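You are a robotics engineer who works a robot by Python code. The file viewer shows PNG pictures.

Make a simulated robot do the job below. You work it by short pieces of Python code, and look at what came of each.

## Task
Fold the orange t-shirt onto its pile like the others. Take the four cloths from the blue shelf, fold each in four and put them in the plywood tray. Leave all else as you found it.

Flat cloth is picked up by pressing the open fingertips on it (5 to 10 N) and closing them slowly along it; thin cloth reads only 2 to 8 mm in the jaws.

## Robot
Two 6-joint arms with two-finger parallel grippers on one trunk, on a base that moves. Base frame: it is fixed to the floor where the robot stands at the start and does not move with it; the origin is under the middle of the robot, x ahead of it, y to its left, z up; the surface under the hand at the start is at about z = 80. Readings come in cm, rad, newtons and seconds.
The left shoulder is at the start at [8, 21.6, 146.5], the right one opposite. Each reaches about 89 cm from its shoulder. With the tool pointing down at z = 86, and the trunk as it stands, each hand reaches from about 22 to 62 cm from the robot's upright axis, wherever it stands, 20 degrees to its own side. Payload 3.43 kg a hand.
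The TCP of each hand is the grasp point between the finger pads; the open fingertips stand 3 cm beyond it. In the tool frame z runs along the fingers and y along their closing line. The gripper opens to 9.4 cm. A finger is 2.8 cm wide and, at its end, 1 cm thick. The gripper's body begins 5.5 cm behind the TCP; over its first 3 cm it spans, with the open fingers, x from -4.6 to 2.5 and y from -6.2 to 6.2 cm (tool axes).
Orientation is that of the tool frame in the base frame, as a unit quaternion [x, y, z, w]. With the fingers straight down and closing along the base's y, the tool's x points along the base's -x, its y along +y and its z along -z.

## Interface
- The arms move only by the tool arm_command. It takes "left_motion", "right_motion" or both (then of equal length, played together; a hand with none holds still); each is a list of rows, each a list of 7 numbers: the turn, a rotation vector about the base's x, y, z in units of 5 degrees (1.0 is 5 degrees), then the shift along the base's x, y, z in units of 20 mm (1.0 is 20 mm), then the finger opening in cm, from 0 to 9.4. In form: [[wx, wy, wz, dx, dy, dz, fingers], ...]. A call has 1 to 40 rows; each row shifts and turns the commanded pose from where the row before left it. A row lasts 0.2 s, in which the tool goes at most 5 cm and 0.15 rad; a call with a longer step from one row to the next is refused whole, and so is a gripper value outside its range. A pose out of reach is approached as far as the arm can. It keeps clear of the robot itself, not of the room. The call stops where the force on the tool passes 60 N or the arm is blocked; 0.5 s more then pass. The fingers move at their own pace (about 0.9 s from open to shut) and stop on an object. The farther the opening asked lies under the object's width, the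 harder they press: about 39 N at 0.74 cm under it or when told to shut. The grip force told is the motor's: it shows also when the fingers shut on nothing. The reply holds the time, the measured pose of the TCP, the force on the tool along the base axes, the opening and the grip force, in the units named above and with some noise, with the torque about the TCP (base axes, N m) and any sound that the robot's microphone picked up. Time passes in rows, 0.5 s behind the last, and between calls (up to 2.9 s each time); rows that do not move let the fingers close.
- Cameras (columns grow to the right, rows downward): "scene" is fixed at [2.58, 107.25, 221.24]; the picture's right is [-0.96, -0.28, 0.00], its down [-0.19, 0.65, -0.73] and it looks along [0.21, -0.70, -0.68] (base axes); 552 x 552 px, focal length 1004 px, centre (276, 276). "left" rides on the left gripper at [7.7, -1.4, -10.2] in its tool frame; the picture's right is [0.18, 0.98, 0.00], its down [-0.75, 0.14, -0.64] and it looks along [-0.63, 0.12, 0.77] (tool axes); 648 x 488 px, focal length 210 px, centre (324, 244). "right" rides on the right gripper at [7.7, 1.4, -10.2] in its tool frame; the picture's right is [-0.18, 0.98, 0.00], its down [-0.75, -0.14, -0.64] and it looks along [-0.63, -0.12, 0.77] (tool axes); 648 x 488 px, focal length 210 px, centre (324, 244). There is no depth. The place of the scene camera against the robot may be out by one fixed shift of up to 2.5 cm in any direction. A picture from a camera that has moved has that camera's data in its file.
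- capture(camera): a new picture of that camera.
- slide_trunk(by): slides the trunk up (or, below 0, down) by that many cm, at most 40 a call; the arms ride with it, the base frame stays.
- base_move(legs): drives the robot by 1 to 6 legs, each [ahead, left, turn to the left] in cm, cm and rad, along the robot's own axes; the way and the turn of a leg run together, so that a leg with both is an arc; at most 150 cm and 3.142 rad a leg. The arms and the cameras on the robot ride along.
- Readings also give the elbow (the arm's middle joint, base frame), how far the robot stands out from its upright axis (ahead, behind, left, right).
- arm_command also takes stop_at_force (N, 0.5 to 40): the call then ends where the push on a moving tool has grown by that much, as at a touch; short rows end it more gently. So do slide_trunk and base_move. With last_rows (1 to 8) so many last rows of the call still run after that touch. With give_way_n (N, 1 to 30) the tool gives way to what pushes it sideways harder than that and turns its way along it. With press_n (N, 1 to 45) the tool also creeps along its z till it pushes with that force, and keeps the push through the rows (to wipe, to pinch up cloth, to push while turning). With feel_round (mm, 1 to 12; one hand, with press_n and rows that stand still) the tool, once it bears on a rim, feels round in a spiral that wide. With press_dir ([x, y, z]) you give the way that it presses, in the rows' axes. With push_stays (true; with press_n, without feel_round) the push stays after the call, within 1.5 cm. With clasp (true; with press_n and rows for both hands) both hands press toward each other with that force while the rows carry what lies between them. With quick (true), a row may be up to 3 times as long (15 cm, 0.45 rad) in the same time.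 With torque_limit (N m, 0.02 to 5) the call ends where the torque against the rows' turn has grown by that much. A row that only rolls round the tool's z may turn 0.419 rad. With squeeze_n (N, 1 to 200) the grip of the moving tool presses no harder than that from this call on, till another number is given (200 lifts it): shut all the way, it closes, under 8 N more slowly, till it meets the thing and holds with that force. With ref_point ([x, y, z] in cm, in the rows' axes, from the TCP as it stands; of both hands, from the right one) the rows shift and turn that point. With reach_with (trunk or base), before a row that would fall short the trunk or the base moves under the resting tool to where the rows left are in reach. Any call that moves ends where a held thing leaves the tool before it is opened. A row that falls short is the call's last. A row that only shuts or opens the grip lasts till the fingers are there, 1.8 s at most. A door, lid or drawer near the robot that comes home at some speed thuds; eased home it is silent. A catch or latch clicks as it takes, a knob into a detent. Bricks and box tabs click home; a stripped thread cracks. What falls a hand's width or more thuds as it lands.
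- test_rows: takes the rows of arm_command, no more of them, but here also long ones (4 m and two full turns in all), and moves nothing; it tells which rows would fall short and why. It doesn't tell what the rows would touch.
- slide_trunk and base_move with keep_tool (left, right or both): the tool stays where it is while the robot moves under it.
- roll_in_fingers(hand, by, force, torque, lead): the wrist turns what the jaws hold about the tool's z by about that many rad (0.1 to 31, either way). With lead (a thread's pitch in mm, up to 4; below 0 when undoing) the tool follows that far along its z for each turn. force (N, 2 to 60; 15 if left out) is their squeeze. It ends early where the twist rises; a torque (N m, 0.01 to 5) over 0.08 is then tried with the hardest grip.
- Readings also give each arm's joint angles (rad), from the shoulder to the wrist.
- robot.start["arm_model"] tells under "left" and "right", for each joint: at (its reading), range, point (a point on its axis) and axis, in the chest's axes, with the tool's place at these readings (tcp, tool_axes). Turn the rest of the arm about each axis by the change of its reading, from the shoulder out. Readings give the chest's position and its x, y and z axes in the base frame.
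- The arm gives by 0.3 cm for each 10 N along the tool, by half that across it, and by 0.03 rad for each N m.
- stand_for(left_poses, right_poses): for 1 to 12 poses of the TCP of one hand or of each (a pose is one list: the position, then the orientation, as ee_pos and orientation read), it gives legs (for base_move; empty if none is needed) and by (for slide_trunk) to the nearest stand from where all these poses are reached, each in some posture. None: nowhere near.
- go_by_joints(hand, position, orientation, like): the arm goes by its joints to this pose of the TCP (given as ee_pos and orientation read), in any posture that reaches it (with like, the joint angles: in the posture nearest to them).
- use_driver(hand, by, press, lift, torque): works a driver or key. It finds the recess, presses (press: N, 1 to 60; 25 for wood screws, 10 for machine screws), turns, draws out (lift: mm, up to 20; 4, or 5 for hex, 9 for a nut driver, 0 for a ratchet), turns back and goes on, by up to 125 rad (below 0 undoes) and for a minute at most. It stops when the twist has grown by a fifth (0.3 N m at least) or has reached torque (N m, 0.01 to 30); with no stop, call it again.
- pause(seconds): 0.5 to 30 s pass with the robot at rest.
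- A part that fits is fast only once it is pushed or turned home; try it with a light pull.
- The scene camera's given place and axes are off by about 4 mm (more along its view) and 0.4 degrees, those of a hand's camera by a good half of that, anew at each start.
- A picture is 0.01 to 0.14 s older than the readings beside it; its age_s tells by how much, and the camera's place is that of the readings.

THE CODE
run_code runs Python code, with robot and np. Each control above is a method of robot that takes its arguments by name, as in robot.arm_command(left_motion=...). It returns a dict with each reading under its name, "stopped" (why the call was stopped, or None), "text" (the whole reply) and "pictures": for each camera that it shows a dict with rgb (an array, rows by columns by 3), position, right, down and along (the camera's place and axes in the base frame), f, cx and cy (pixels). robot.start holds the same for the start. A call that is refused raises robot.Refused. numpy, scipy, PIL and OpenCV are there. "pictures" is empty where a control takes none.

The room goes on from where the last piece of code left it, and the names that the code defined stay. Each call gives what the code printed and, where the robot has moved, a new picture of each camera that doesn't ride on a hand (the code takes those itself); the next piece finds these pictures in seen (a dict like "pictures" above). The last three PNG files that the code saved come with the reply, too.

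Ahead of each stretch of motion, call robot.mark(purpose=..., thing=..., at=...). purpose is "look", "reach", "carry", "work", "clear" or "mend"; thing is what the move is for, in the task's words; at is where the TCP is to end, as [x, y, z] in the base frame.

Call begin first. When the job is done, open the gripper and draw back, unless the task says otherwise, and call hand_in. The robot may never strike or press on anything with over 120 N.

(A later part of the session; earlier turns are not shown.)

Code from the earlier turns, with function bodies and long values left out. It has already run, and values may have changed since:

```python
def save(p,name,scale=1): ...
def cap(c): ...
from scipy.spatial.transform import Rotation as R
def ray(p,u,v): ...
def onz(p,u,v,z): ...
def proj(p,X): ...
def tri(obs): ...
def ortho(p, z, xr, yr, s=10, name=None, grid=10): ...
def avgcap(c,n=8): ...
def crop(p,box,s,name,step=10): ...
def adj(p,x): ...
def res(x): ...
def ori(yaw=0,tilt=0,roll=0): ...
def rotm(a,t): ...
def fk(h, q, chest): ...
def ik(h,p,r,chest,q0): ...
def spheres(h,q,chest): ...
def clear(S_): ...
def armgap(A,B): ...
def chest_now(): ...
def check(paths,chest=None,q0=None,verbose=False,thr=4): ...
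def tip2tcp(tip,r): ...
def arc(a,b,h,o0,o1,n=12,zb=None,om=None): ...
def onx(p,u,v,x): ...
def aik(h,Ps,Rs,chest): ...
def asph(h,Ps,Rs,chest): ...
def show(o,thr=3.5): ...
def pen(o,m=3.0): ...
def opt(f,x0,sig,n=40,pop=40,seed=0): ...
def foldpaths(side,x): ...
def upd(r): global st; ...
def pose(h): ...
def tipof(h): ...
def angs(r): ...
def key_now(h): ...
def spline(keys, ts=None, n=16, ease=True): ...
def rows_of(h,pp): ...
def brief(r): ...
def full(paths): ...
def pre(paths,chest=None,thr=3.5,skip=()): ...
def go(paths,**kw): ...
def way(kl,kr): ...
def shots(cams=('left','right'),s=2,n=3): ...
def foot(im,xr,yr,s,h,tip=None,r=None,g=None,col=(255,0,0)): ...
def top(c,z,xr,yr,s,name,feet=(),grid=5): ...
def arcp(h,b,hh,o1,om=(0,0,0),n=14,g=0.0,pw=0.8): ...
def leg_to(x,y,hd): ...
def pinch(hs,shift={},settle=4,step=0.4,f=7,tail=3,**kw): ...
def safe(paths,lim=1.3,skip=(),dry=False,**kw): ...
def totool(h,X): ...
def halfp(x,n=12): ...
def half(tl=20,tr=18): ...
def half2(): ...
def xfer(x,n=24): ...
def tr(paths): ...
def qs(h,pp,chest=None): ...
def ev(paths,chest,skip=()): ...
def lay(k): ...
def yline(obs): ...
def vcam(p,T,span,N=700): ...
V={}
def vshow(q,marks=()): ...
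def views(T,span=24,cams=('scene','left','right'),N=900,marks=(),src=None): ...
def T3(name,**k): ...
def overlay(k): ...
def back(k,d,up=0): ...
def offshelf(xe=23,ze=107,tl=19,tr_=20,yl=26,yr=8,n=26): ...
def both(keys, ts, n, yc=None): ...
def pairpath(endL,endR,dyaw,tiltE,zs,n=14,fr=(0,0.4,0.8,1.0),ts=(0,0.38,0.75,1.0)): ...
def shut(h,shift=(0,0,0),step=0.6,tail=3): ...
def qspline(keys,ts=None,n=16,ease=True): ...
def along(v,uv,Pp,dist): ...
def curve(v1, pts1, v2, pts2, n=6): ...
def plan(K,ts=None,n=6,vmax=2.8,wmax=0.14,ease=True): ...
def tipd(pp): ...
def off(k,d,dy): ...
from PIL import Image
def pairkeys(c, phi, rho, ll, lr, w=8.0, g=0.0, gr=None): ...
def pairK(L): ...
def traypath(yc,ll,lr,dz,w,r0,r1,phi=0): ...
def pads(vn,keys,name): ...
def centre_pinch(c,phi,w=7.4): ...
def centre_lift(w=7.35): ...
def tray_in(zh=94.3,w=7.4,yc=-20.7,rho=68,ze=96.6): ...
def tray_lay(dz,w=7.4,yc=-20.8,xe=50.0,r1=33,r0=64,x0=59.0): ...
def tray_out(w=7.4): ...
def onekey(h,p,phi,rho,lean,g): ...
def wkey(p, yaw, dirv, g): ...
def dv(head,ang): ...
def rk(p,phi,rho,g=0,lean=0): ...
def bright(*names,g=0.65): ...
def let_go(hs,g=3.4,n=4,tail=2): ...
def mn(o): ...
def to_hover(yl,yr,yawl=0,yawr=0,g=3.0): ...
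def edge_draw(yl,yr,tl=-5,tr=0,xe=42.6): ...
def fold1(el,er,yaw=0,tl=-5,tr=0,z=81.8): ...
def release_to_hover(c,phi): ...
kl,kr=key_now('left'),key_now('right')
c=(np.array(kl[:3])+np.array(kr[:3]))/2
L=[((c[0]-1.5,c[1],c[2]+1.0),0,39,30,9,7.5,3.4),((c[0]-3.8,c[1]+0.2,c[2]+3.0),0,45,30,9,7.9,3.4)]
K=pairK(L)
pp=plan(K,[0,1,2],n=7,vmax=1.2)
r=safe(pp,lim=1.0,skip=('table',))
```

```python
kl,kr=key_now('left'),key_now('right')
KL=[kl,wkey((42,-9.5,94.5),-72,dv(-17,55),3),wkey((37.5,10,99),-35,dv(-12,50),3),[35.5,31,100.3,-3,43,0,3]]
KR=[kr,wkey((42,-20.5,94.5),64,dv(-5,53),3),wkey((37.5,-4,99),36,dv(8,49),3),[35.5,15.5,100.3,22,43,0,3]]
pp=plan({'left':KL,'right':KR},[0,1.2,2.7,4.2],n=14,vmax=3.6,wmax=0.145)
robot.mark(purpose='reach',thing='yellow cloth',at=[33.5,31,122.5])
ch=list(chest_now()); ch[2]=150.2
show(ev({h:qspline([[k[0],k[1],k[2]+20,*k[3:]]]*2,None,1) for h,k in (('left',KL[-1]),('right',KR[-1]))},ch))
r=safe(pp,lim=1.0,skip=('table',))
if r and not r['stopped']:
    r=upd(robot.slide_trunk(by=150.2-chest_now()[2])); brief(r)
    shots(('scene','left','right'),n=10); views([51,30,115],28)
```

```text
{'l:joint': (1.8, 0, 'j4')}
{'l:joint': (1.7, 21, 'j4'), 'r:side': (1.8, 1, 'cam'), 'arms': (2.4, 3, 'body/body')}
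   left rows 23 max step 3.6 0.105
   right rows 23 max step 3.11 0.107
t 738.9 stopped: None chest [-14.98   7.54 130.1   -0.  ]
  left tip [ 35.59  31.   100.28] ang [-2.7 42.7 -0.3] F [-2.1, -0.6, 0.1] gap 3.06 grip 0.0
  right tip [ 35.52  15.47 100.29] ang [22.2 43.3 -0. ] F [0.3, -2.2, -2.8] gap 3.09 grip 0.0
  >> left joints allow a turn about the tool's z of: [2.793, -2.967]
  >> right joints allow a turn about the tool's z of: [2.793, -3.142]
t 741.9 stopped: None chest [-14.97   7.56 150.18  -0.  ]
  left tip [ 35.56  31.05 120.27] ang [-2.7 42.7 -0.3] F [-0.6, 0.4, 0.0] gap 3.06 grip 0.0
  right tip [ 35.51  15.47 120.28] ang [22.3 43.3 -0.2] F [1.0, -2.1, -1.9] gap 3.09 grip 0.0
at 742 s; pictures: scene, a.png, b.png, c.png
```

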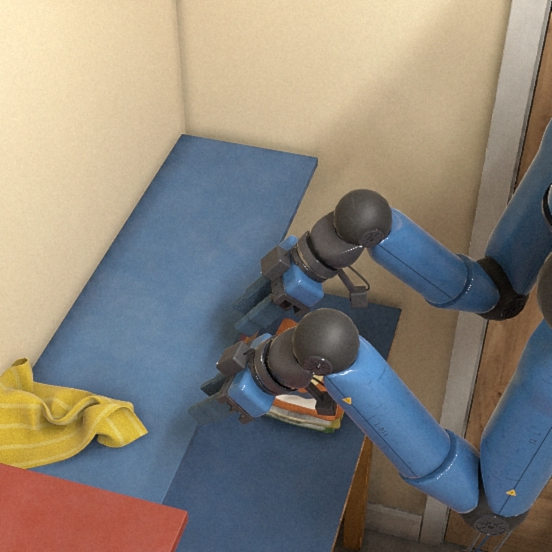

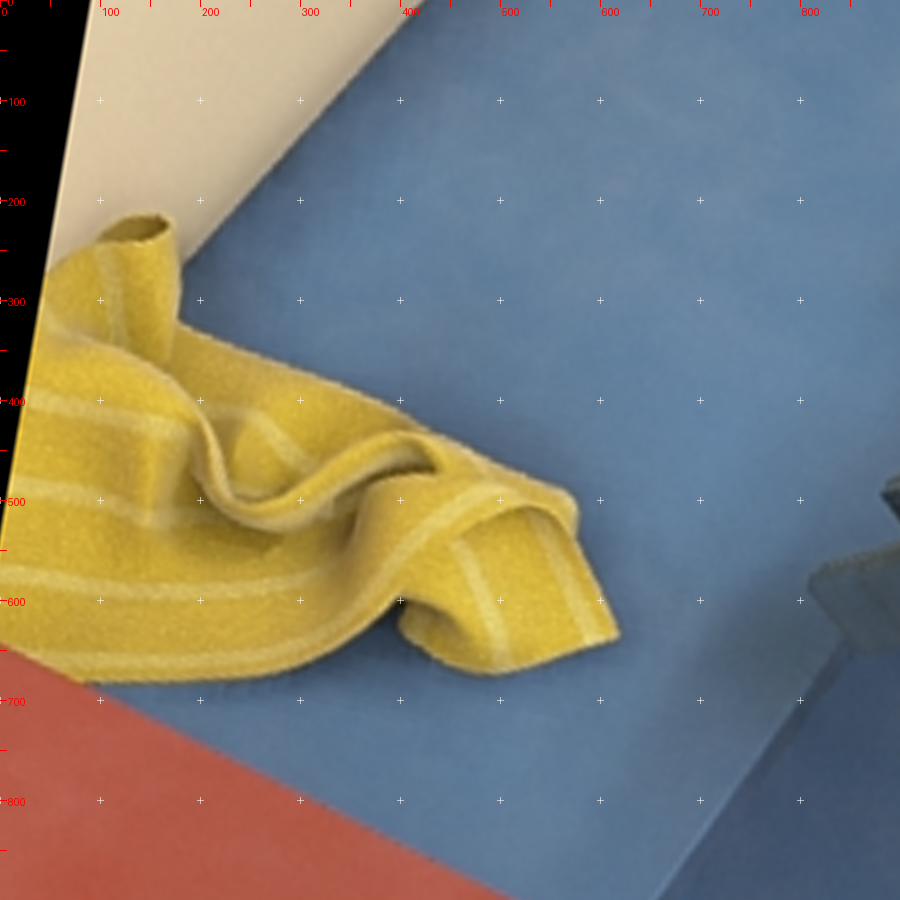

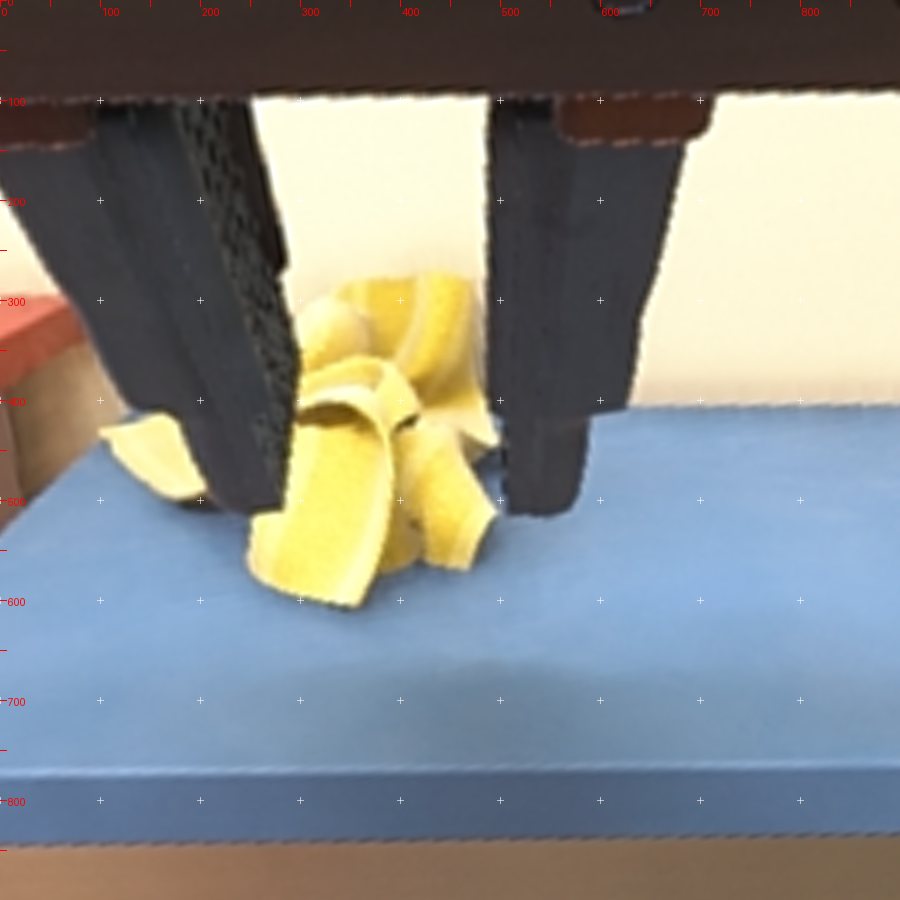

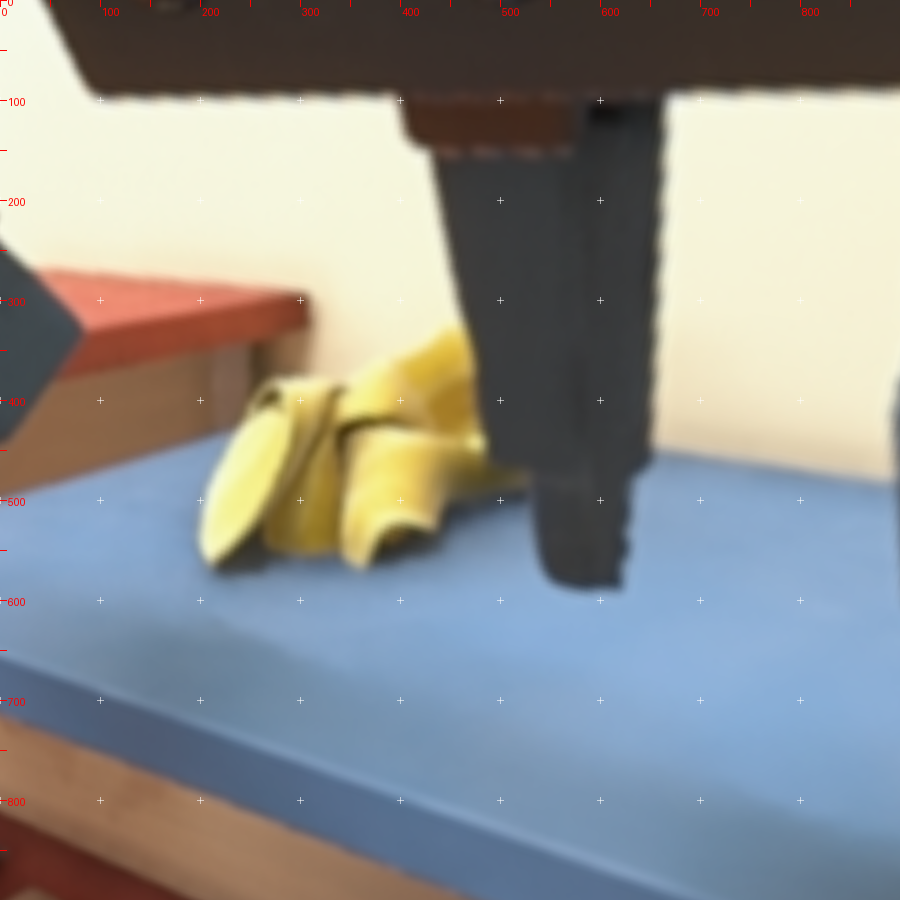

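```python
shots(('scene','left','right'),n=24); views([46,31.5,114.8],15)
for nm in ('b.png','c.png'):
    im=np.asarray(Image.open(nm).convert('RGB')).astype(float); Image.fromarray((255*(im/255)**1.8).astype(np.uint8)).save(nm)
```

```text
at 742 s; pictures: a.png, b.png, c.png
```

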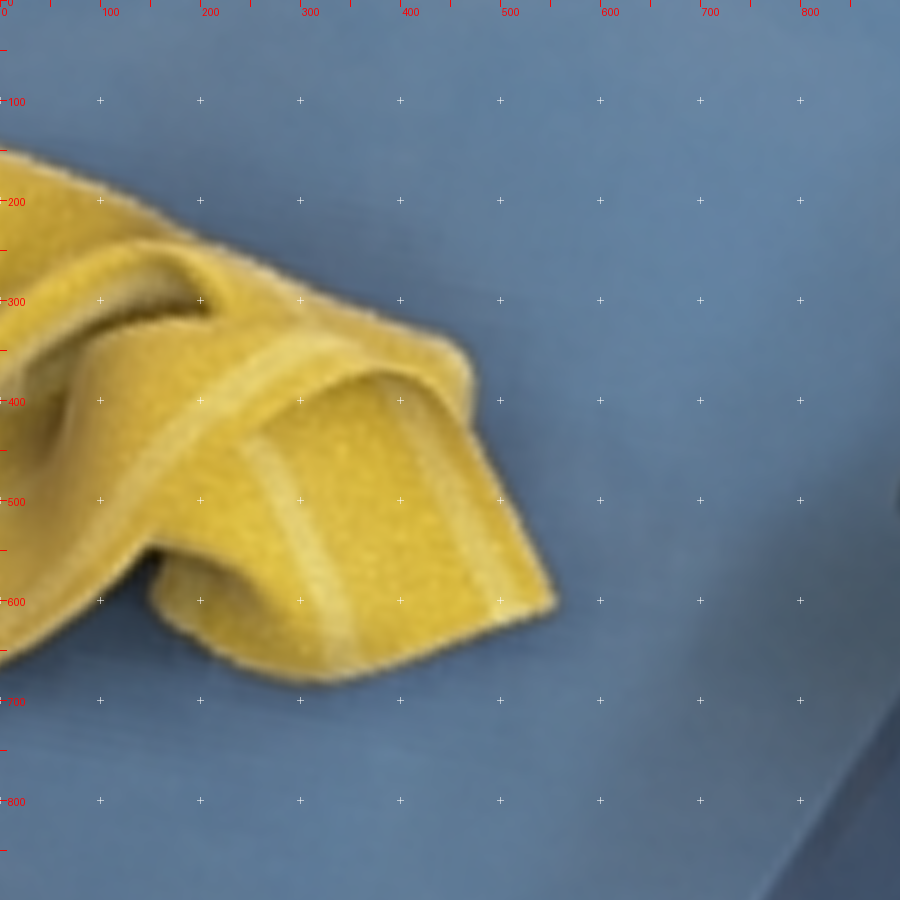

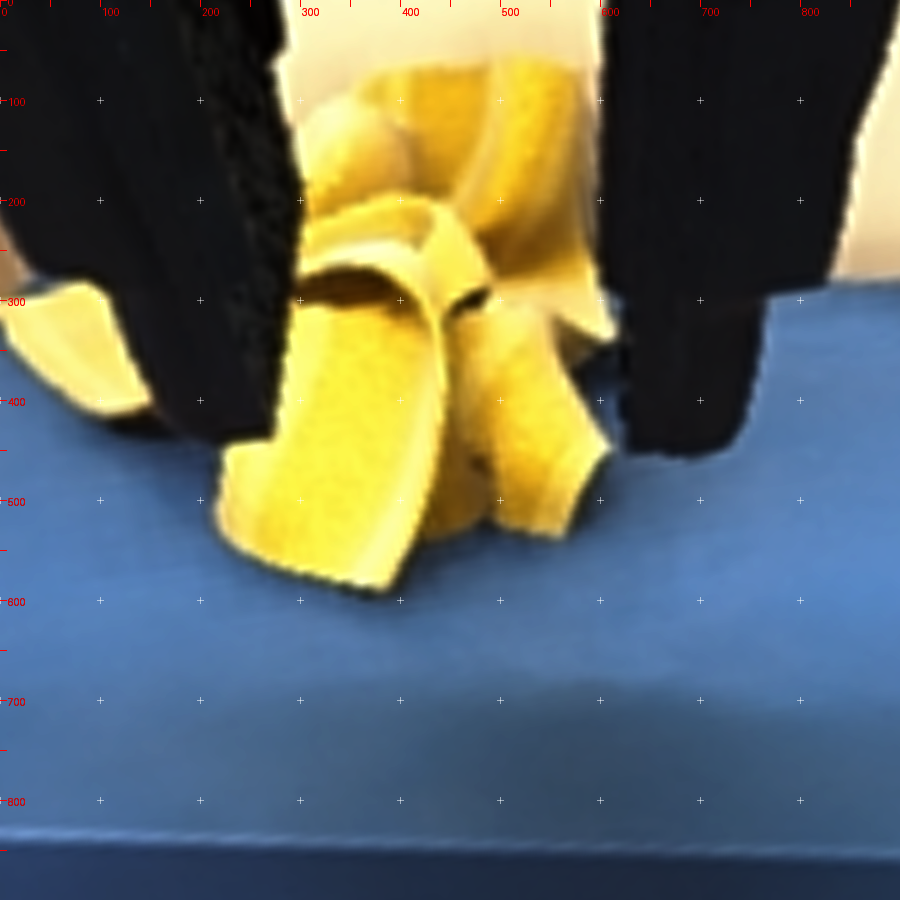

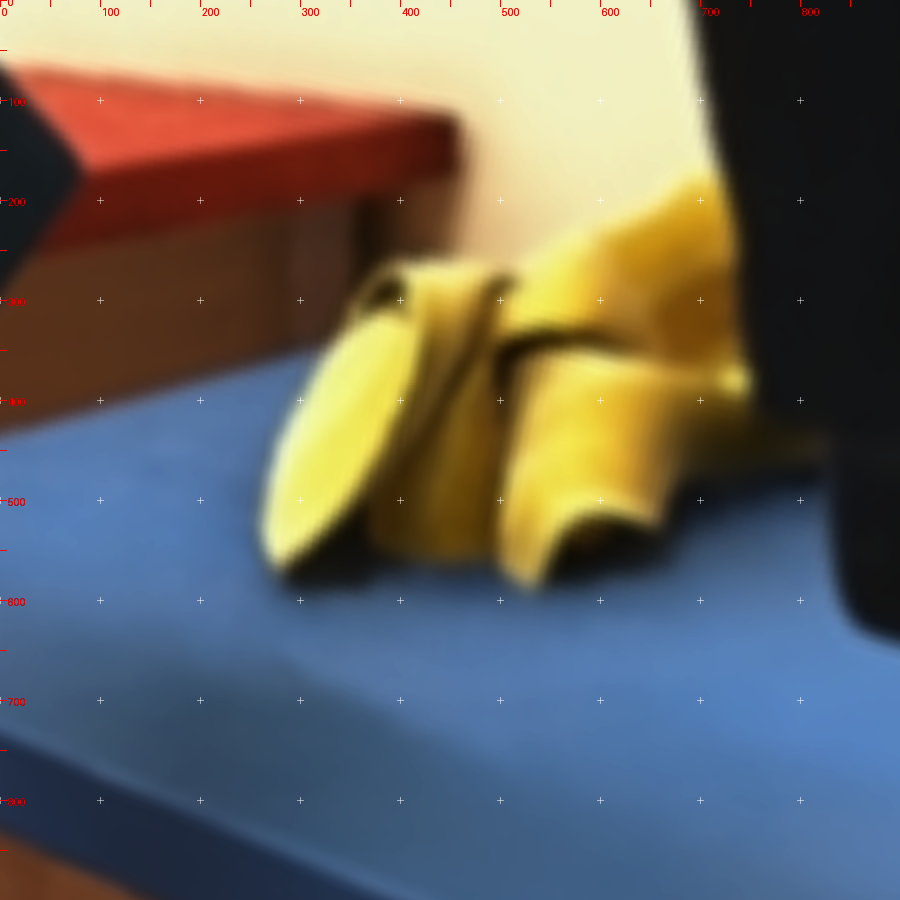

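```python
Y1=T3('Y1',s=(556,603),l=(385,592),r=(277,570))
print('par hem'); curve(V['l'],[(385,592),(418,520),(440,440),(443,360),(425,305),(370,270)],V['s'],[(556,603),(515,510),(475,435),(435,390),(385,370),(320,390),(240,435)],n=7)
print('par hem r'); curve(V['l'],[(385,592),(418,520),(440,440),(443,360),(425,305),(370,270)],V['r'],[(277,570),(330,525),(385,450),(415,370),(415,300),(400,268)],n=7)
print('cross hem'); curve(V['s'],[(556,603),(440,645),(330,682),(240,665),(150,595)],V['l'],[(385,592),(310,578),(240,555),(215,520),(225,480)],n=6)
T3('Y3a',l=(562,538),r=(532,588)); T3('Y3b',l=(612,448),r=(658,525))
print('Y3 hem'); curve(V['l'],[(490,520),(562,538),(580,490),(612,448)],V['r'],[(500,550),(532,588),(555,535),(600,512),(658,525)],n=7)
print([onz(V['l'],*uv,113.2).round(1) for uv in [(420,540),(490,520),(562,538),(615,338),(5,300),(110,415)]])
top('scene',113.5,(38,64),(18,44),34,'a.png')
```

```text
Y1 [ 43.25  32.54 113.4 ] [[8.3, 4.9], [-9.9, 7.3], [15.2, -10.3]]
par hem
   [385. 592.] [554. 598.] [ 43.52  32.41 113.38] 1.1
   [410. 537.] [530. 544.] [ 44.16  32.06 114.03] 2.0
   [429. 479.] [505. 492.] [ 44.79  31.79 114.76] 2.4
   [441. 420.] [478. 440.] [ 45.4   31.63 115.56] 1.4
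   [443. 359.] [436. 392.] [ 46.19  31.63 116.34] 0.1
   [421. 303.] [388. 371.] [ 46.83  32.07 117.04] 9.2
   [370. 270.] [415. 382.] [ 45.94  32.78 117.89] 0.0
par hem r
   [385. 592.] [297. 553.] [ 43.2   32.38 113.56] 1.2
   [410. 537.] [342. 509.] [ 43.89  32.03 114.19] 1.8
   [429. 479.] [376. 462.] [ 44.44  31.76 114.92] 0.4
   [441. 420.] [400. 410.] [ 44.86  31.6  115.75] 2.0
   [443. 359.] [415. 350.] [ 45.21  31.58 116.66] 0.2
   [421. 303.] [411. 292.] [ 45.54  31.93 117.49] 1.4
   [370. 270.] [400. 268.] [ 46.29  32.81 117.73] 7.8
cross hem
   [556. 603.] [373. 590.] [ 43.38  32.58 113.49] 0.2
   [472. 633.] [318. 579.] [ 44.42  33.57 113.13] 0.0
   [388. 662.] [261. 562.] [ 45.42  34.66 112.95] 0.6
   [303. 677.] [239. 554.] [ 46.7   35.27 112.47] 1.7
   [220. 650.] [298. 574.] [ 48.76  34.53 111.1 ] 0.2
   [150. 595.] [385. 592.] [ 51.05  33.07 109.6 ] 0.3
Y3a [ 45.86  29.59 113.06] [[0.1, 12.2], [3.1, -12.3]]
Y3b [ 48.11  28.66 113.79] [[0.1, 13.5], [3.1, -14.2]]
Y3 hem
   [490. 520.] [549. 548.] [ 47.95  30.85 112.67] 0.6
   [519. 527.] [546. 555.] [ 47.15  30.33 112.88] 0.6
   [548. 534.] [500. 550.] [ 45.27  29.86 113.62] 0.4
   [567. 524.] [548. 550.] [ 46.1   29.51 113.45] 0.8
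   [578. 496.] [572. 526.] [ 46.5   29.33 113.79] 0.8
   [594. 472.] [658. 525.] [ 48.5   28.96 113.39] 3.1
   [612. 448.] [655. 524.] [ 48.04  28.67 113.82] 28.0
[array([ 45.9,  32. , 113.2]), array([ 46.8,  30.8, 113.2]), array([ 46.1,  29.6, 113.2]), array([ 57.3,  28.1, 113.2]), array([ 59.8,  43.3, 113.2]), array([ 51.7,  38.7, 113.2])]
at 742 s; pictures: a.png
```

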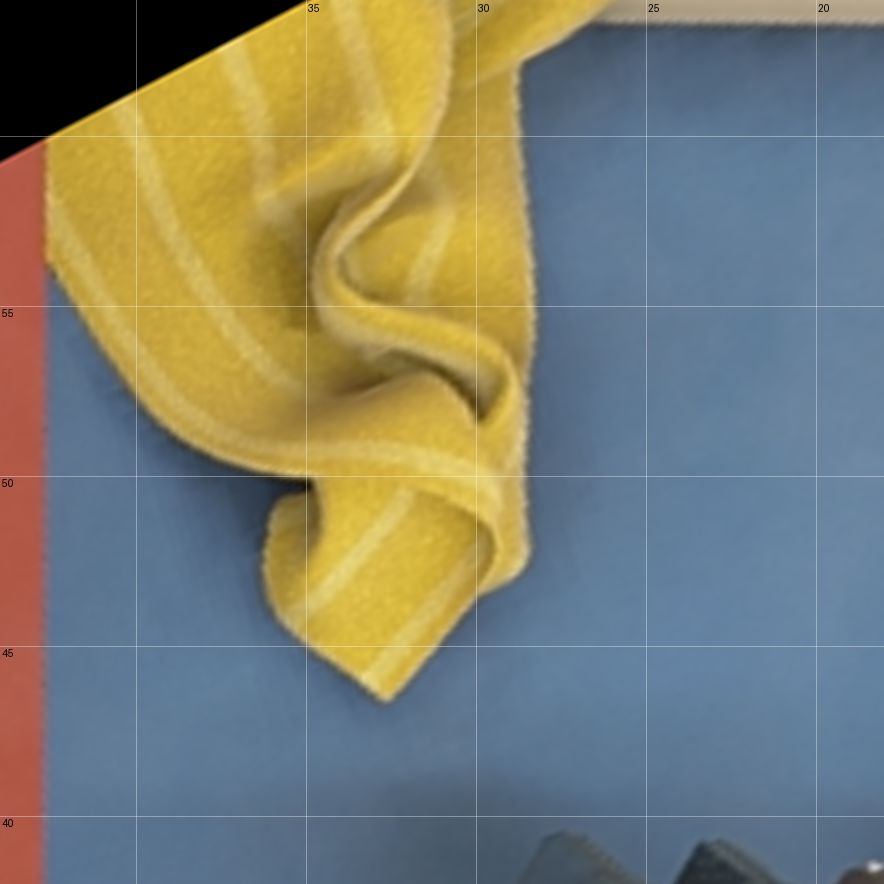

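```python
def dkey(p,head,tilt,gam,g): return [*p,*angs(ori(head,tilt,0)*R.from_euler('z',-gam,degrees=True)),g]
Y1=np.array([43.2,32.5,113.35]); hp=np.array([44.55,31.7,115.1]); nrm=np.array([-0.49,0.56,0.67]); hdir=(hp-Y1)/np.linalg.norm(hp-Y1)
ch=chest_now()
for head,tilt in [(55,75),(60,70),(65,65),(50,65),(55,60),(45,70)]:
  for gam in (10,20,30):
    k=dkey(hp,head,tilt,gam,2.6); Rr=ori(*k[3:6]); d=Rr.apply([0,0,1]); k[:3]=hp+1.8*d
    pp={'right':qspline([back(k,6),k],None,4)}
    o=ev(pp,ch,('table',)); q=qs('right',pp['right'],ch)[0][-1]
    low=min((np.array(k[:3])+Rr.apply([1.4,s*b,0]))[2] for s in(-1,1) for b in (1.3,2.3))
    hl=Rr.inv().apply(hdir); nl=Rr.inv().apply(nrm)
    print(head,tilt,gam,'n',nl.round(2),'hem',hl.round(2),'low',round(low,1),'j1',q[0].round(2),'j6',q[5].round(2),{a:(round(v[0],1),v[2]) for a,v in o.items() if v[0]<2.5})
```

```text
55 75 10 n [-0.81  0.59 -0.  ] hem [-0.61 -0.78 -0.14] low 112.9 j1 -0.63 j6 -0.57 {'r:shelf': (np.float64(-0.9), 'cam')}
55 75 20 n [-0.9   0.44 -0.  ] hem [-0.46 -0.88 -0.14] low 112.6 j1 -0.63 j6 -0.57 {'r:shelf': (np.float64(-1.6), 'cam')}
55 75 30 n [-0.96  0.28 -0.  ] hem [-0.3  -0.94 -0.14] low 112.4 j1 -0.63 j6 -0.57 {'r:shelf': (np.float64(-2.1), 'cam')}
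60 70 10 n [-0.82  0.57 -0.  ] hem [-0.57 -0.78 -0.26] low 112.8 j1 -0.6 j6 -0.74 {'r:shelf': (np.float64(-2.1), 'cam')}
60 70 20 n [-0.91  0.42 -0.  ] hem [-0.43 -0.87 -0.26] low 112.5 j1 -0.6 j6 -0.74 {'r:shelf': (np.float64(-2.2), 'cam')}
60 70 30 n [-0.97  0.25 -0.  ] hem [-0.27 -0.93 -0.26] low 112.3 j1 -0.6 j6 -0.74 {'r:shelf': (np.float64(-2.2), 'cam')}
65 65 10 n [-0.84  0.54 -0.01] hem [-0.52 -0.77 -0.37] low 112.7 j1 -0.57 j6 -0.89 {'r:shelf': (np.float64(-2.2), 'cam')}
65 65 20 n [-0.92  0.39 -0.01] hem [-0.38 -0.85 -0.37] low 112.4 j1 -0.57 j6 -0.89 {'r:shelf': (np.float64(-2.2), 'cam')}
65 65 30 n [-0.98  0.22 -0.01] hem [-0.23 -0.9  -0.37] low 112.2 j1 -0.57 j6 -0.89 {'r:shelf': (np.float64(-2.2), 'cam')}
50 65 10 n [-0.77  0.61 -0.18] hem [-0.6  -0.77 -0.22] low 112.7 j1 -0.67 j6 -0.76 {'r:shelf': (np.float64(0.1), 'cam')}
50 65 20 n [-0.87  0.47 -0.18] hem [-0.45 -0.87 -0.22] low 112.4 j1 -0.67 j6 -0.76 {'r:shelf': (np.float64(-1.1), 'cam')}
50 65 30 n [-0.94  0.31 -0.18] hem [-0.29 -0.93 -0.22] low 112.2 j1 -0.67 j6 -0.76 {'r:shelf': (np.float64(-2.2), 'cam')}
55 60 10 n [-0.78  0.6  -0.18] hem [-0.54 -0.77 -0.33] low 112.7 j1 -0.64 j6 -0.9 {'r:shelf': (np.float64(-0.6), 'cam')}
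55 60 20 n [-0.88  0.45 -0.18] hem [-0.4  -0.85 -0.33] low 112.4 j1 -0.64 j6 -0.9 {'r:shelf': (np.float64(-1.3), 'cam')}
55 60 30 n [-0.94  0.29 -0.18] hem [-0.25 -0.91 -0.33] low 112.2 j1 -0.64 j6 -0.9 {'r:shelf': (np.float64(-1.0), 'cam')}
45 70 10 n [-0.77  0.62 -0.18] hem [-0.63 -0.77 -0.1 ] low 112.8 j1 -0.7 j6 -0.61 {'r:shelf': (np.float64(0.8), 'cam')}
45 70 20 n [-0.86  0.48 -0.18] hem [-0.49 -0.87 -0.1 ] low 112.5 j1 -0.7 j6 -0.61 {'r:shelf': (np.float64(-0.2), 'cam')}
45 70 30 n [-0.93  0.32 -0.18] hem [-0.33 -0.94 -0.1 ] low 112.3 j1 -0.7 j6 -0.61 {'r:shelf': (np.float64(-1.3), 'cam')}
at 742 s; pictures: none, as the robot has not moved
```

```python
hp=np.array([44.65,31.7,115.3])
for head,tilt in [(55,78),(55,72),(60,70),(50,68),(45,72)]:
  for gam in (-15,-25,-35):
    k=dkey(hp,head,tilt,gam,2.6); Rr=ori(*k[3:6]); d=Rr.apply([0,0,1]); k[:3]=hp+1.8*d
    pp={'right':qspline([back(k,6),k],None,4)}
    o=ev(pp,ch,('table',)); q=qs('right',pp['right'],ch)[0][-1]
    low=min((np.array(k[:3])+Rr.apply([1.4,s*b,0]))[2] for s in(-1,1) for b in (1.1,2.1))
    bl=[(np.array(k[:3])+Rr.apply([a,s*6.2,z])).round(1) for a in (2.5,) for s in (-1,1) for z in (-8.5,)]
    hl=Rr.inv().apply(hdir); nl=Rr.inv().apply(nrm)
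    print(head,tilt,gam,'n',nl.round(2),'hem',hl.round(2),'low',round(low,1),'body',min(bl,key=lambda a:a[2]),'j',q[[0,4,5,6]].round(2),{a:(round(float(v[0]),1),v[2]) for a,v in o.items() if v[0]<2.5})
```

```text
55 78 -15 n [-0.48  0.88  0.03] hem [-0.89 -0.45 -0.11] low 113.1 body [ 44.8  22.6 112.8] j [-0.62  0.72 -0.51 -0.46] {'r:shelf': (0.5, 'body')}
55 78 -25 n [-0.32  0.95  0.03] hem [-0.95 -0.29 -0.11] low 112.8 body [ 44.   22.9 111.9] j [-0.62  0.72 -0.51 -0.29] {'r:shelf': (0.0, 'body')}
55 78 -35 n [-0.15  0.99  0.03] hem [-0.99 -0.12 -0.11] low 112.6 body [ 43.2  23.3 111.2] j [-0.62  0.72 -0.51 -0.12] {'r:shelf': (-0.4, 'body')}
55 72 -15 n [-0.48  0.88 -0.04] hem [-0.87 -0.46 -0.18] low 112.9 body [ 44.7  22.4 113.5] j [-0.63  0.55 -0.64 -0.3 ] {'r:shelf': (1.4, 'body')}
55 72 -25 n [-0.32  0.95 -0.04] hem [-0.94 -0.3  -0.18] low 112.7 body [ 43.9  22.6 112.7] j [-0.63  0.55 -0.64 -0.13] {'r:shelf': (0.9, 'body')}
55 72 -35 n [-0.15  0.99 -0.04] hem [-0.97 -0.13 -0.18] low 112.5 body [ 43.  23. 112.] j [-0.63  0.55 -0.64  0.05] {'r:shelf': (0.5, 'body')}
60 70 -15 n [-0.51  0.86 -0.  ] hem [-0.85 -0.46 -0.26] low 112.9 body [ 45.4  22.4 113.8] j [-0.6   0.66 -0.74 -0.42] {'r:shelf': (0.7, 'cam')}
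60 70 -25 n [-0.35  0.94 -0.  ] hem [-0.91 -0.31 -0.26] low 112.7 body [ 44.6  22.5 113. ] j [-0.6   0.66 -0.74 -0.25] {'r:shelf': (1.2, 'body')}
60 70 -35 n [-0.18  0.99 -0.  ] hem [-0.95 -0.15 -0.26] low 112.5 body [ 43.7  22.8 112.3] j [-0.6   0.66 -0.74 -0.07] {'r:shelf': (0.8, 'body')}
50 68 -15 n [-0.45  0.88 -0.15] hem [-0.88 -0.45 -0.18] low 112.9 body [ 43.8  22.4 114.1] j [-0.66  0.31 -0.69 -0.06] {'r:shelf': (2.0, 'body')}
50 68 -25 n [-0.29  0.95 -0.15] hem [-0.94 -0.29 -0.18] low 112.6 body [ 43.   22.6 113.3] j [-0.66  0.31 -0.69  0.12] {'r:shelf': (1.5, 'body')}
50 68 -35 n [-0.12  0.98 -0.15] hem [-0.98 -0.12 -0.18] low 112.4 body [ 42.1  23.  112.6] j [-0.66  0.31 -0.69  0.29] {'r:shelf': (1.1, 'body')}
45 72 -15 n [-0.44  0.89 -0.16] hem [-0.9  -0.43 -0.07] low 112.9 body [ 43.   22.5 113.5] j [-0.7   0.15 -0.57  0.1 ] {'r:shelf': (1.4, 'body')}
45 72 -25 n [-0.28  0.95 -0.16] hem [-0.96 -0.27 -0.07] low 112.7 body [ 42.3  22.9 112.7] j [-0.7   0.15 -0.57  0.28] {'r:shelf': (0.9, 'body')}
45 72 -35 n [-0.11  0.98 -0.16] hem [-0.99 -0.09 -0.07] low 112.5 body [ 41.5  23.4 112. ] j [-0.7   0.15 -0.57  0.45] {'r:shelf': (0.5, 'body')}
at 742 s; pictures: none, as the robot has not moved
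```

```python
kl,kr=key_now('left'),key_now('right')
hp=np.array([44.95,31.55,115.85]); k=dkey(hp,52,68,-15,2.6); Rr=ori(*k[3:6]); k[:3]=hp+Rr.apply([0,-0.25,1.7]); G=k
pre_=back(G,5.5)
KR=[kr,dkey((39,22,119),38,56,-8,2.8),pre_]
KL=[kl,[32.5,35,119.3,-12,44,0,3],[31,37,118,-22,45,0,3]]
pp=plan({'left':KL,'right':KR},None,n=8,vmax=2.4,wmax=0.14)
print(np.round(G,1),qs('left',pp['left'],chest_now())[0][-1].round(2))
show(ev(full({'right':qspline([pre_,G],None,4),'left':qspline([KL[-1]]*2,None,4)}),chest_now(),('table',)))
robot.mark(purpose='reach',thing='yellow cloth',at=[44.4,30.5,116.3])
r=safe(pp,lim=1.0,skip=('table',))
if r:
    shots(('scene','left','right'),n=10); views([45.2,32,115.3],11); pads('s',[G],'a.png'); pads('l',[G],'b.png'); pads('r',[G],'c.png')
    for nm in ('b.png','c.png'):
        im=np.asarray(Image.open(nm).convert('RGB')).astype(float); Image.fromarray((255*(im/255)**1.3).astype(np.uint8)).save(nm)
```

```text
[ 46.1  32.6 115.2  16.4  63.6  32.6   2.6] [ 0.56 -0.04  0.    2.43  0.63 -1.81 -0.6 ]
{'r:shelf': (1.7, 4, 'cam'), 'l:joint': (2.7, 0, 'j4')}
{'l:joint': (1.3, 3, 'j4')}
   left rows 8 max step 1.56 0.055
   right rows 8 max step 2.39 0.097
t 744.0 stopped: None chest [-14.95   7.59 150.18  -0.  ]
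  left tip [ 31.02  37.   118.02] ang [-22.3  45.2   0.4] F [-0.4, -0.9, 1.8] gap 3.06 grip 0.2
  right tip [ 43.01  28.6  117.24] ang [16.5 63.4 32.4] F [0.9, -2.1, -2.2] gap 2.79 grip 0.0
  >> left joints allow a turn about the tool's z of: [2.269, -3.491]
  >> right joints allow a turn about the tool's z of: [2.967, -2.793]
at 744 s; pictures: scene, a.png, b.png, c.png
```

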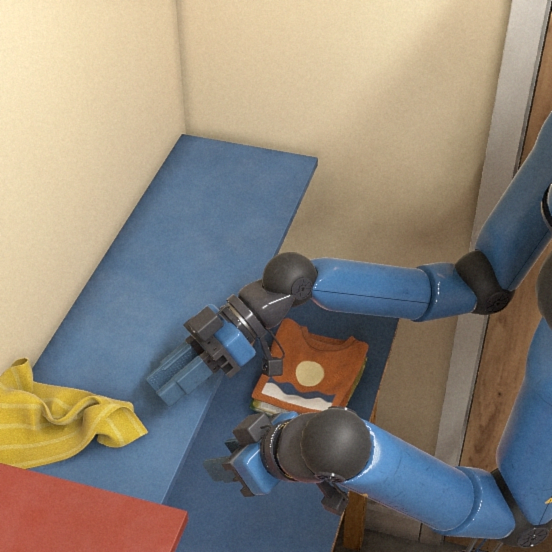

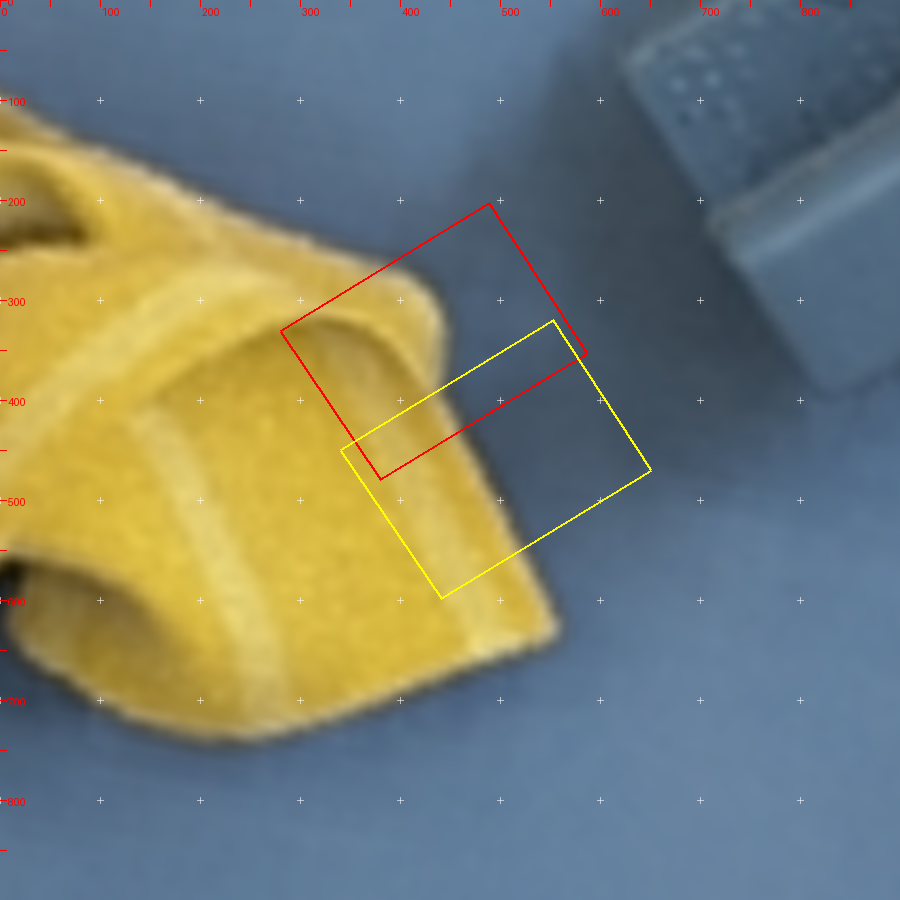

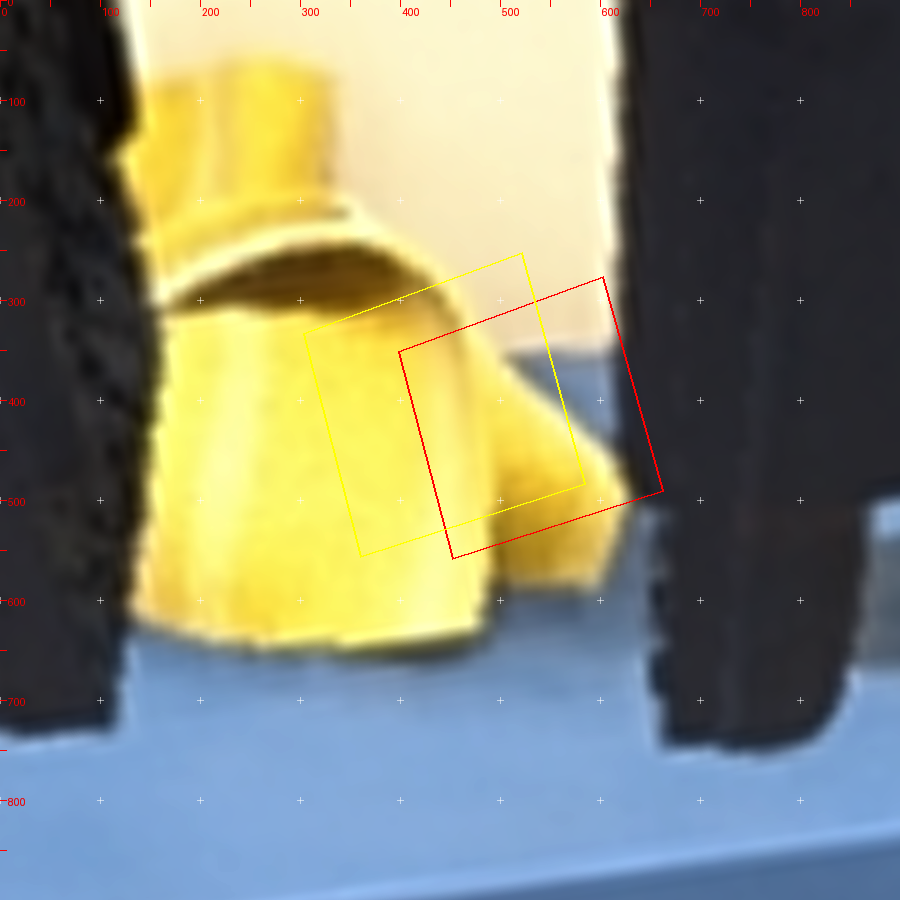

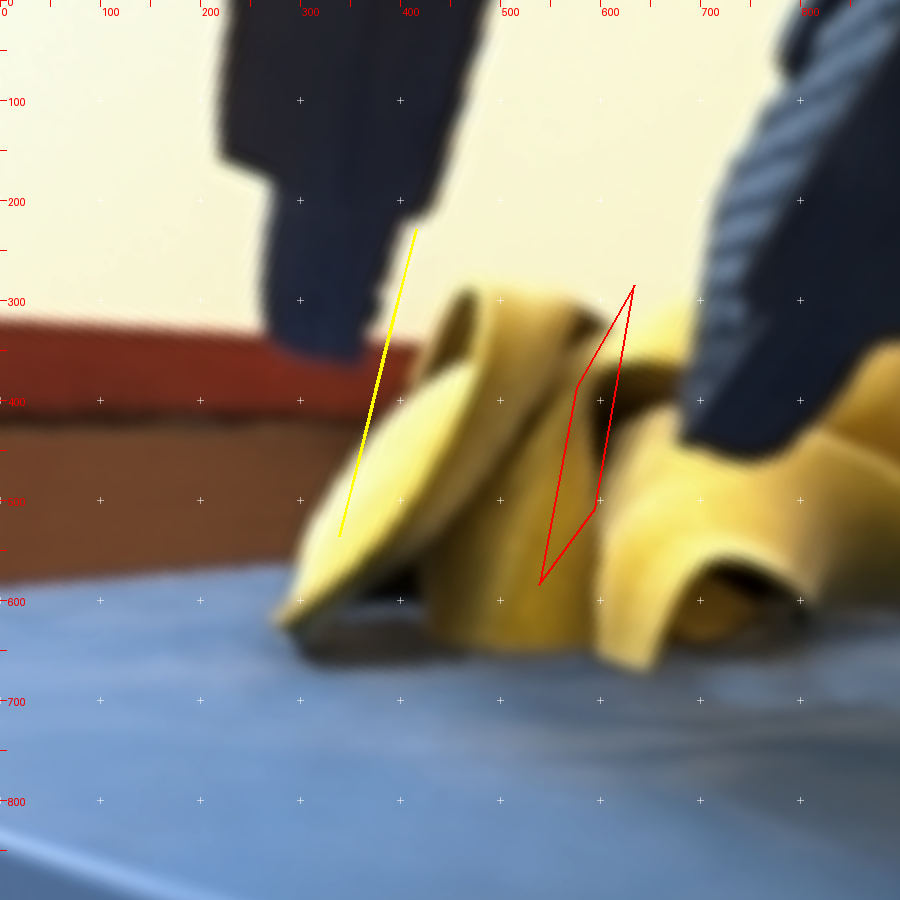

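```python
import inspect
print(key_now('right'), key_now('left'))
print(G)
```

```text
[np.float64(43.008937095464205), np.float64(28.601881391777965), np.float64(117.23657648954588), np.float64(16.450428109645973), np.float64(63.43093569077644), np.float64(32.36172527800042), 2.5999999999999996] [np.float64(31.019227869491743), np.float64(37.0026788589027), np.float64(118.0174701276885), np.float64(-22.28352425504185), np.float64(45.23541159890284), np.float64(0.41980139129704563), 3.0]
[np.float64(46.09578041627614), np.float64(32.624301152878644), np.float64(115.15317558122459), np.float64(16.424558117860794), np.float64(63.58442127992472), np.float64(32.643608927124724), 2.6]
at 744 s; pictures: none, as the robot has not moved
```

```python
shots(('scene','left','right'),n=4)
views(np.array(G[:3]),span=16)
G2=list(G); G2[:3]=np.array(G[:3])+0.3*ori(*G[3:6]).apply([0,1,0])
print(np.round(G2,2), ori(*G[3:6]).as_matrix().round(2))
pads('s',[G2],'a.png'); pads('l',[G2],'b.png'); pads('r',[G2],'c.png')
bright('b.png','c.png')
```

```text
[ 45.89  32.83 115.23  16.42  63.58  32.64   2.6 ] [[-0.43 -0.7   0.57]
 [-0.13  0.67  0.73]
 [-0.9   0.24 -0.37]]
at 744 s; pictures: a.png, b.png, c.png
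```

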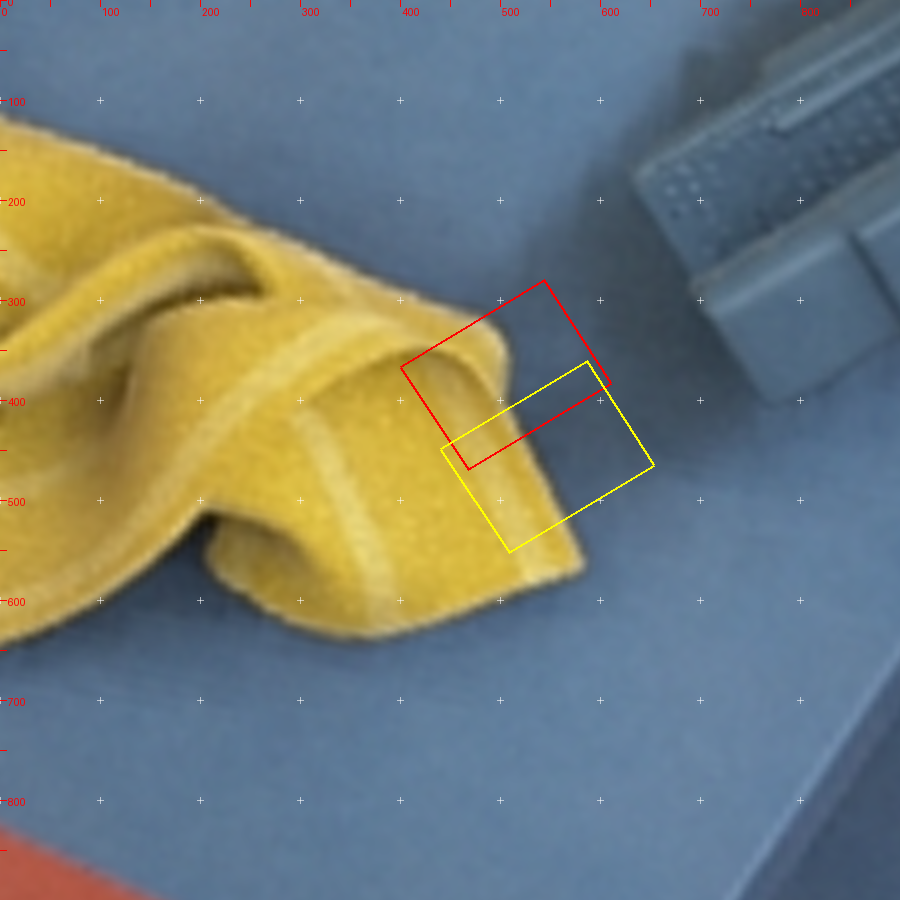

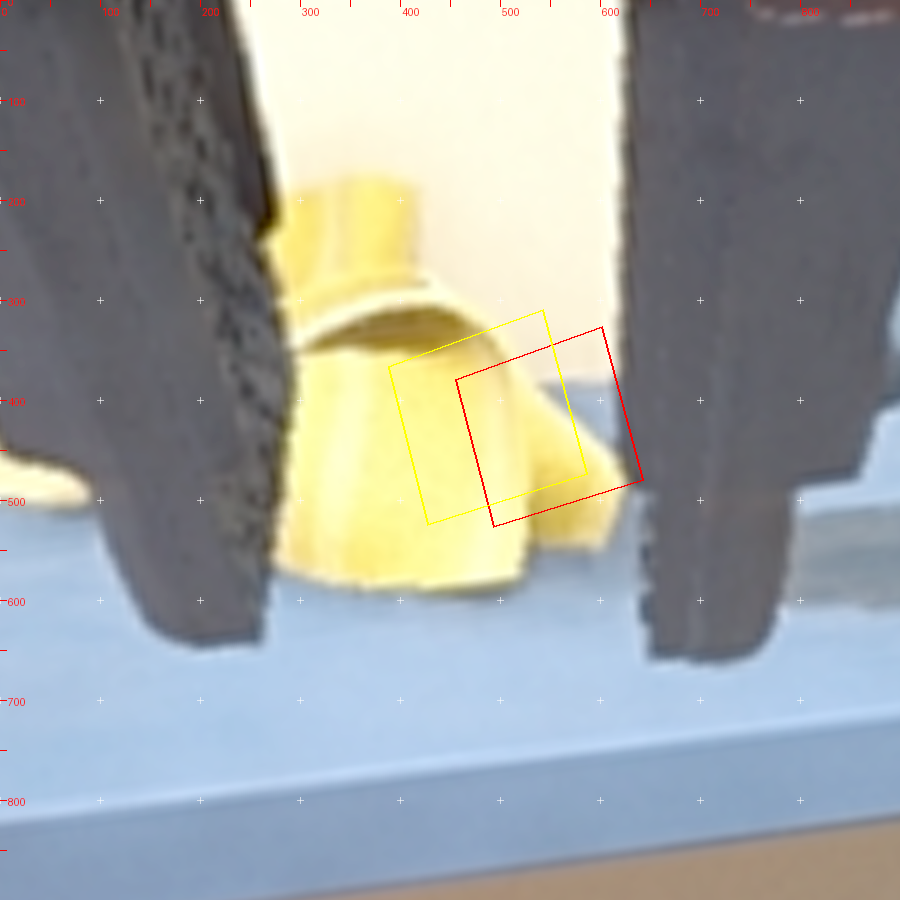

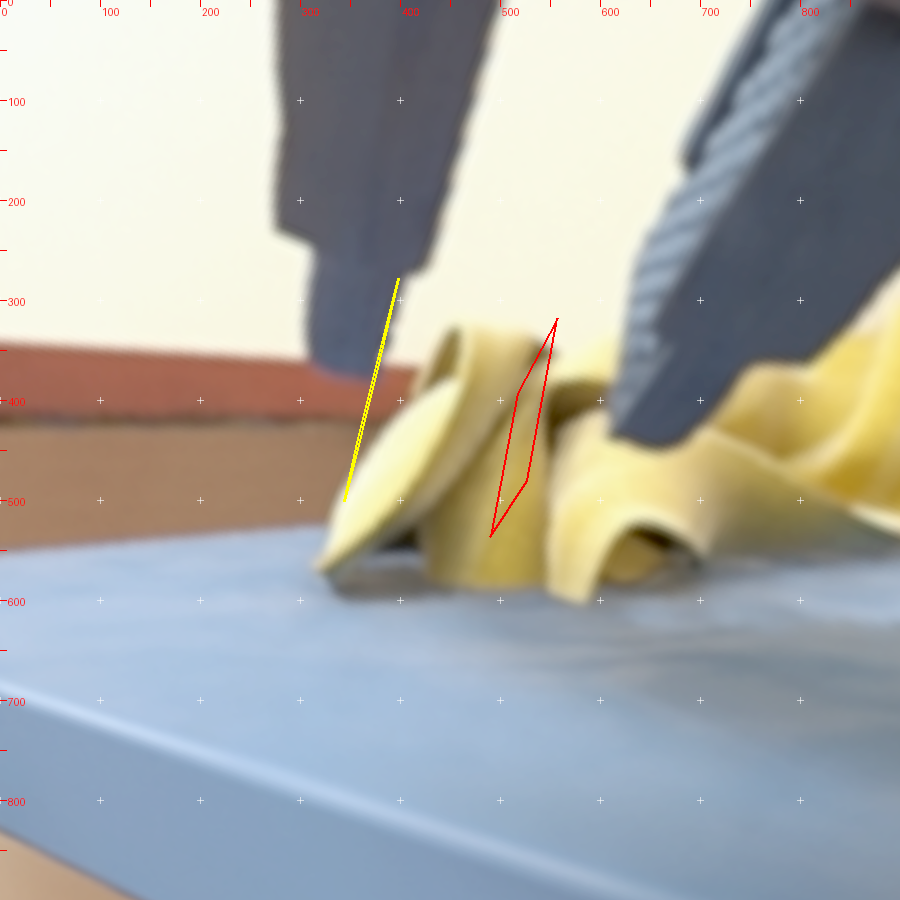

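```python
robot.mark(purpose='reach',thing='yellow cloth',at=list(np.round(np.array(G2[:3])-3*ori(*G2[3:6]).apply([0,0,1]),1)))
k0=key_now('right')
pp=plan({'right':[k0,back(G2,2.6),G2]},ts=[0,0.5,1],n=6,vmax=1.4)
r=safe(pp,lim=0.3)
shots(('scene','left','right'),n=4)
views(np.array(G2[:3]),span=16)
bright('b.png','c.png')
```

```text
{'r:shelf': (1.9, 6, 'cam'), 'l:joint': (2.6, 0, 'j4')}
   right rows 6 max step 1.19 0.002
t 745.6 stopped: None chest [-14.97   7.58 150.18  -0.  ]
  left tip [ 31.01  36.98 118.04] ang [-22.3  45.2   0.4] F [-0.2, -0.3, 1.6] gap 3.06 grip 0.0
  right tip [ 45.88  32.86 115.25] ang [16.  63.3 33.6] F [-0.1, -3.2, -1.5] gap 2.79 grip 0.1
  >> right joints allow a turn about the tool's z of: [3.142, -2.793]
at 746 s; pictures: scene, a.png, b.png, c.png
```

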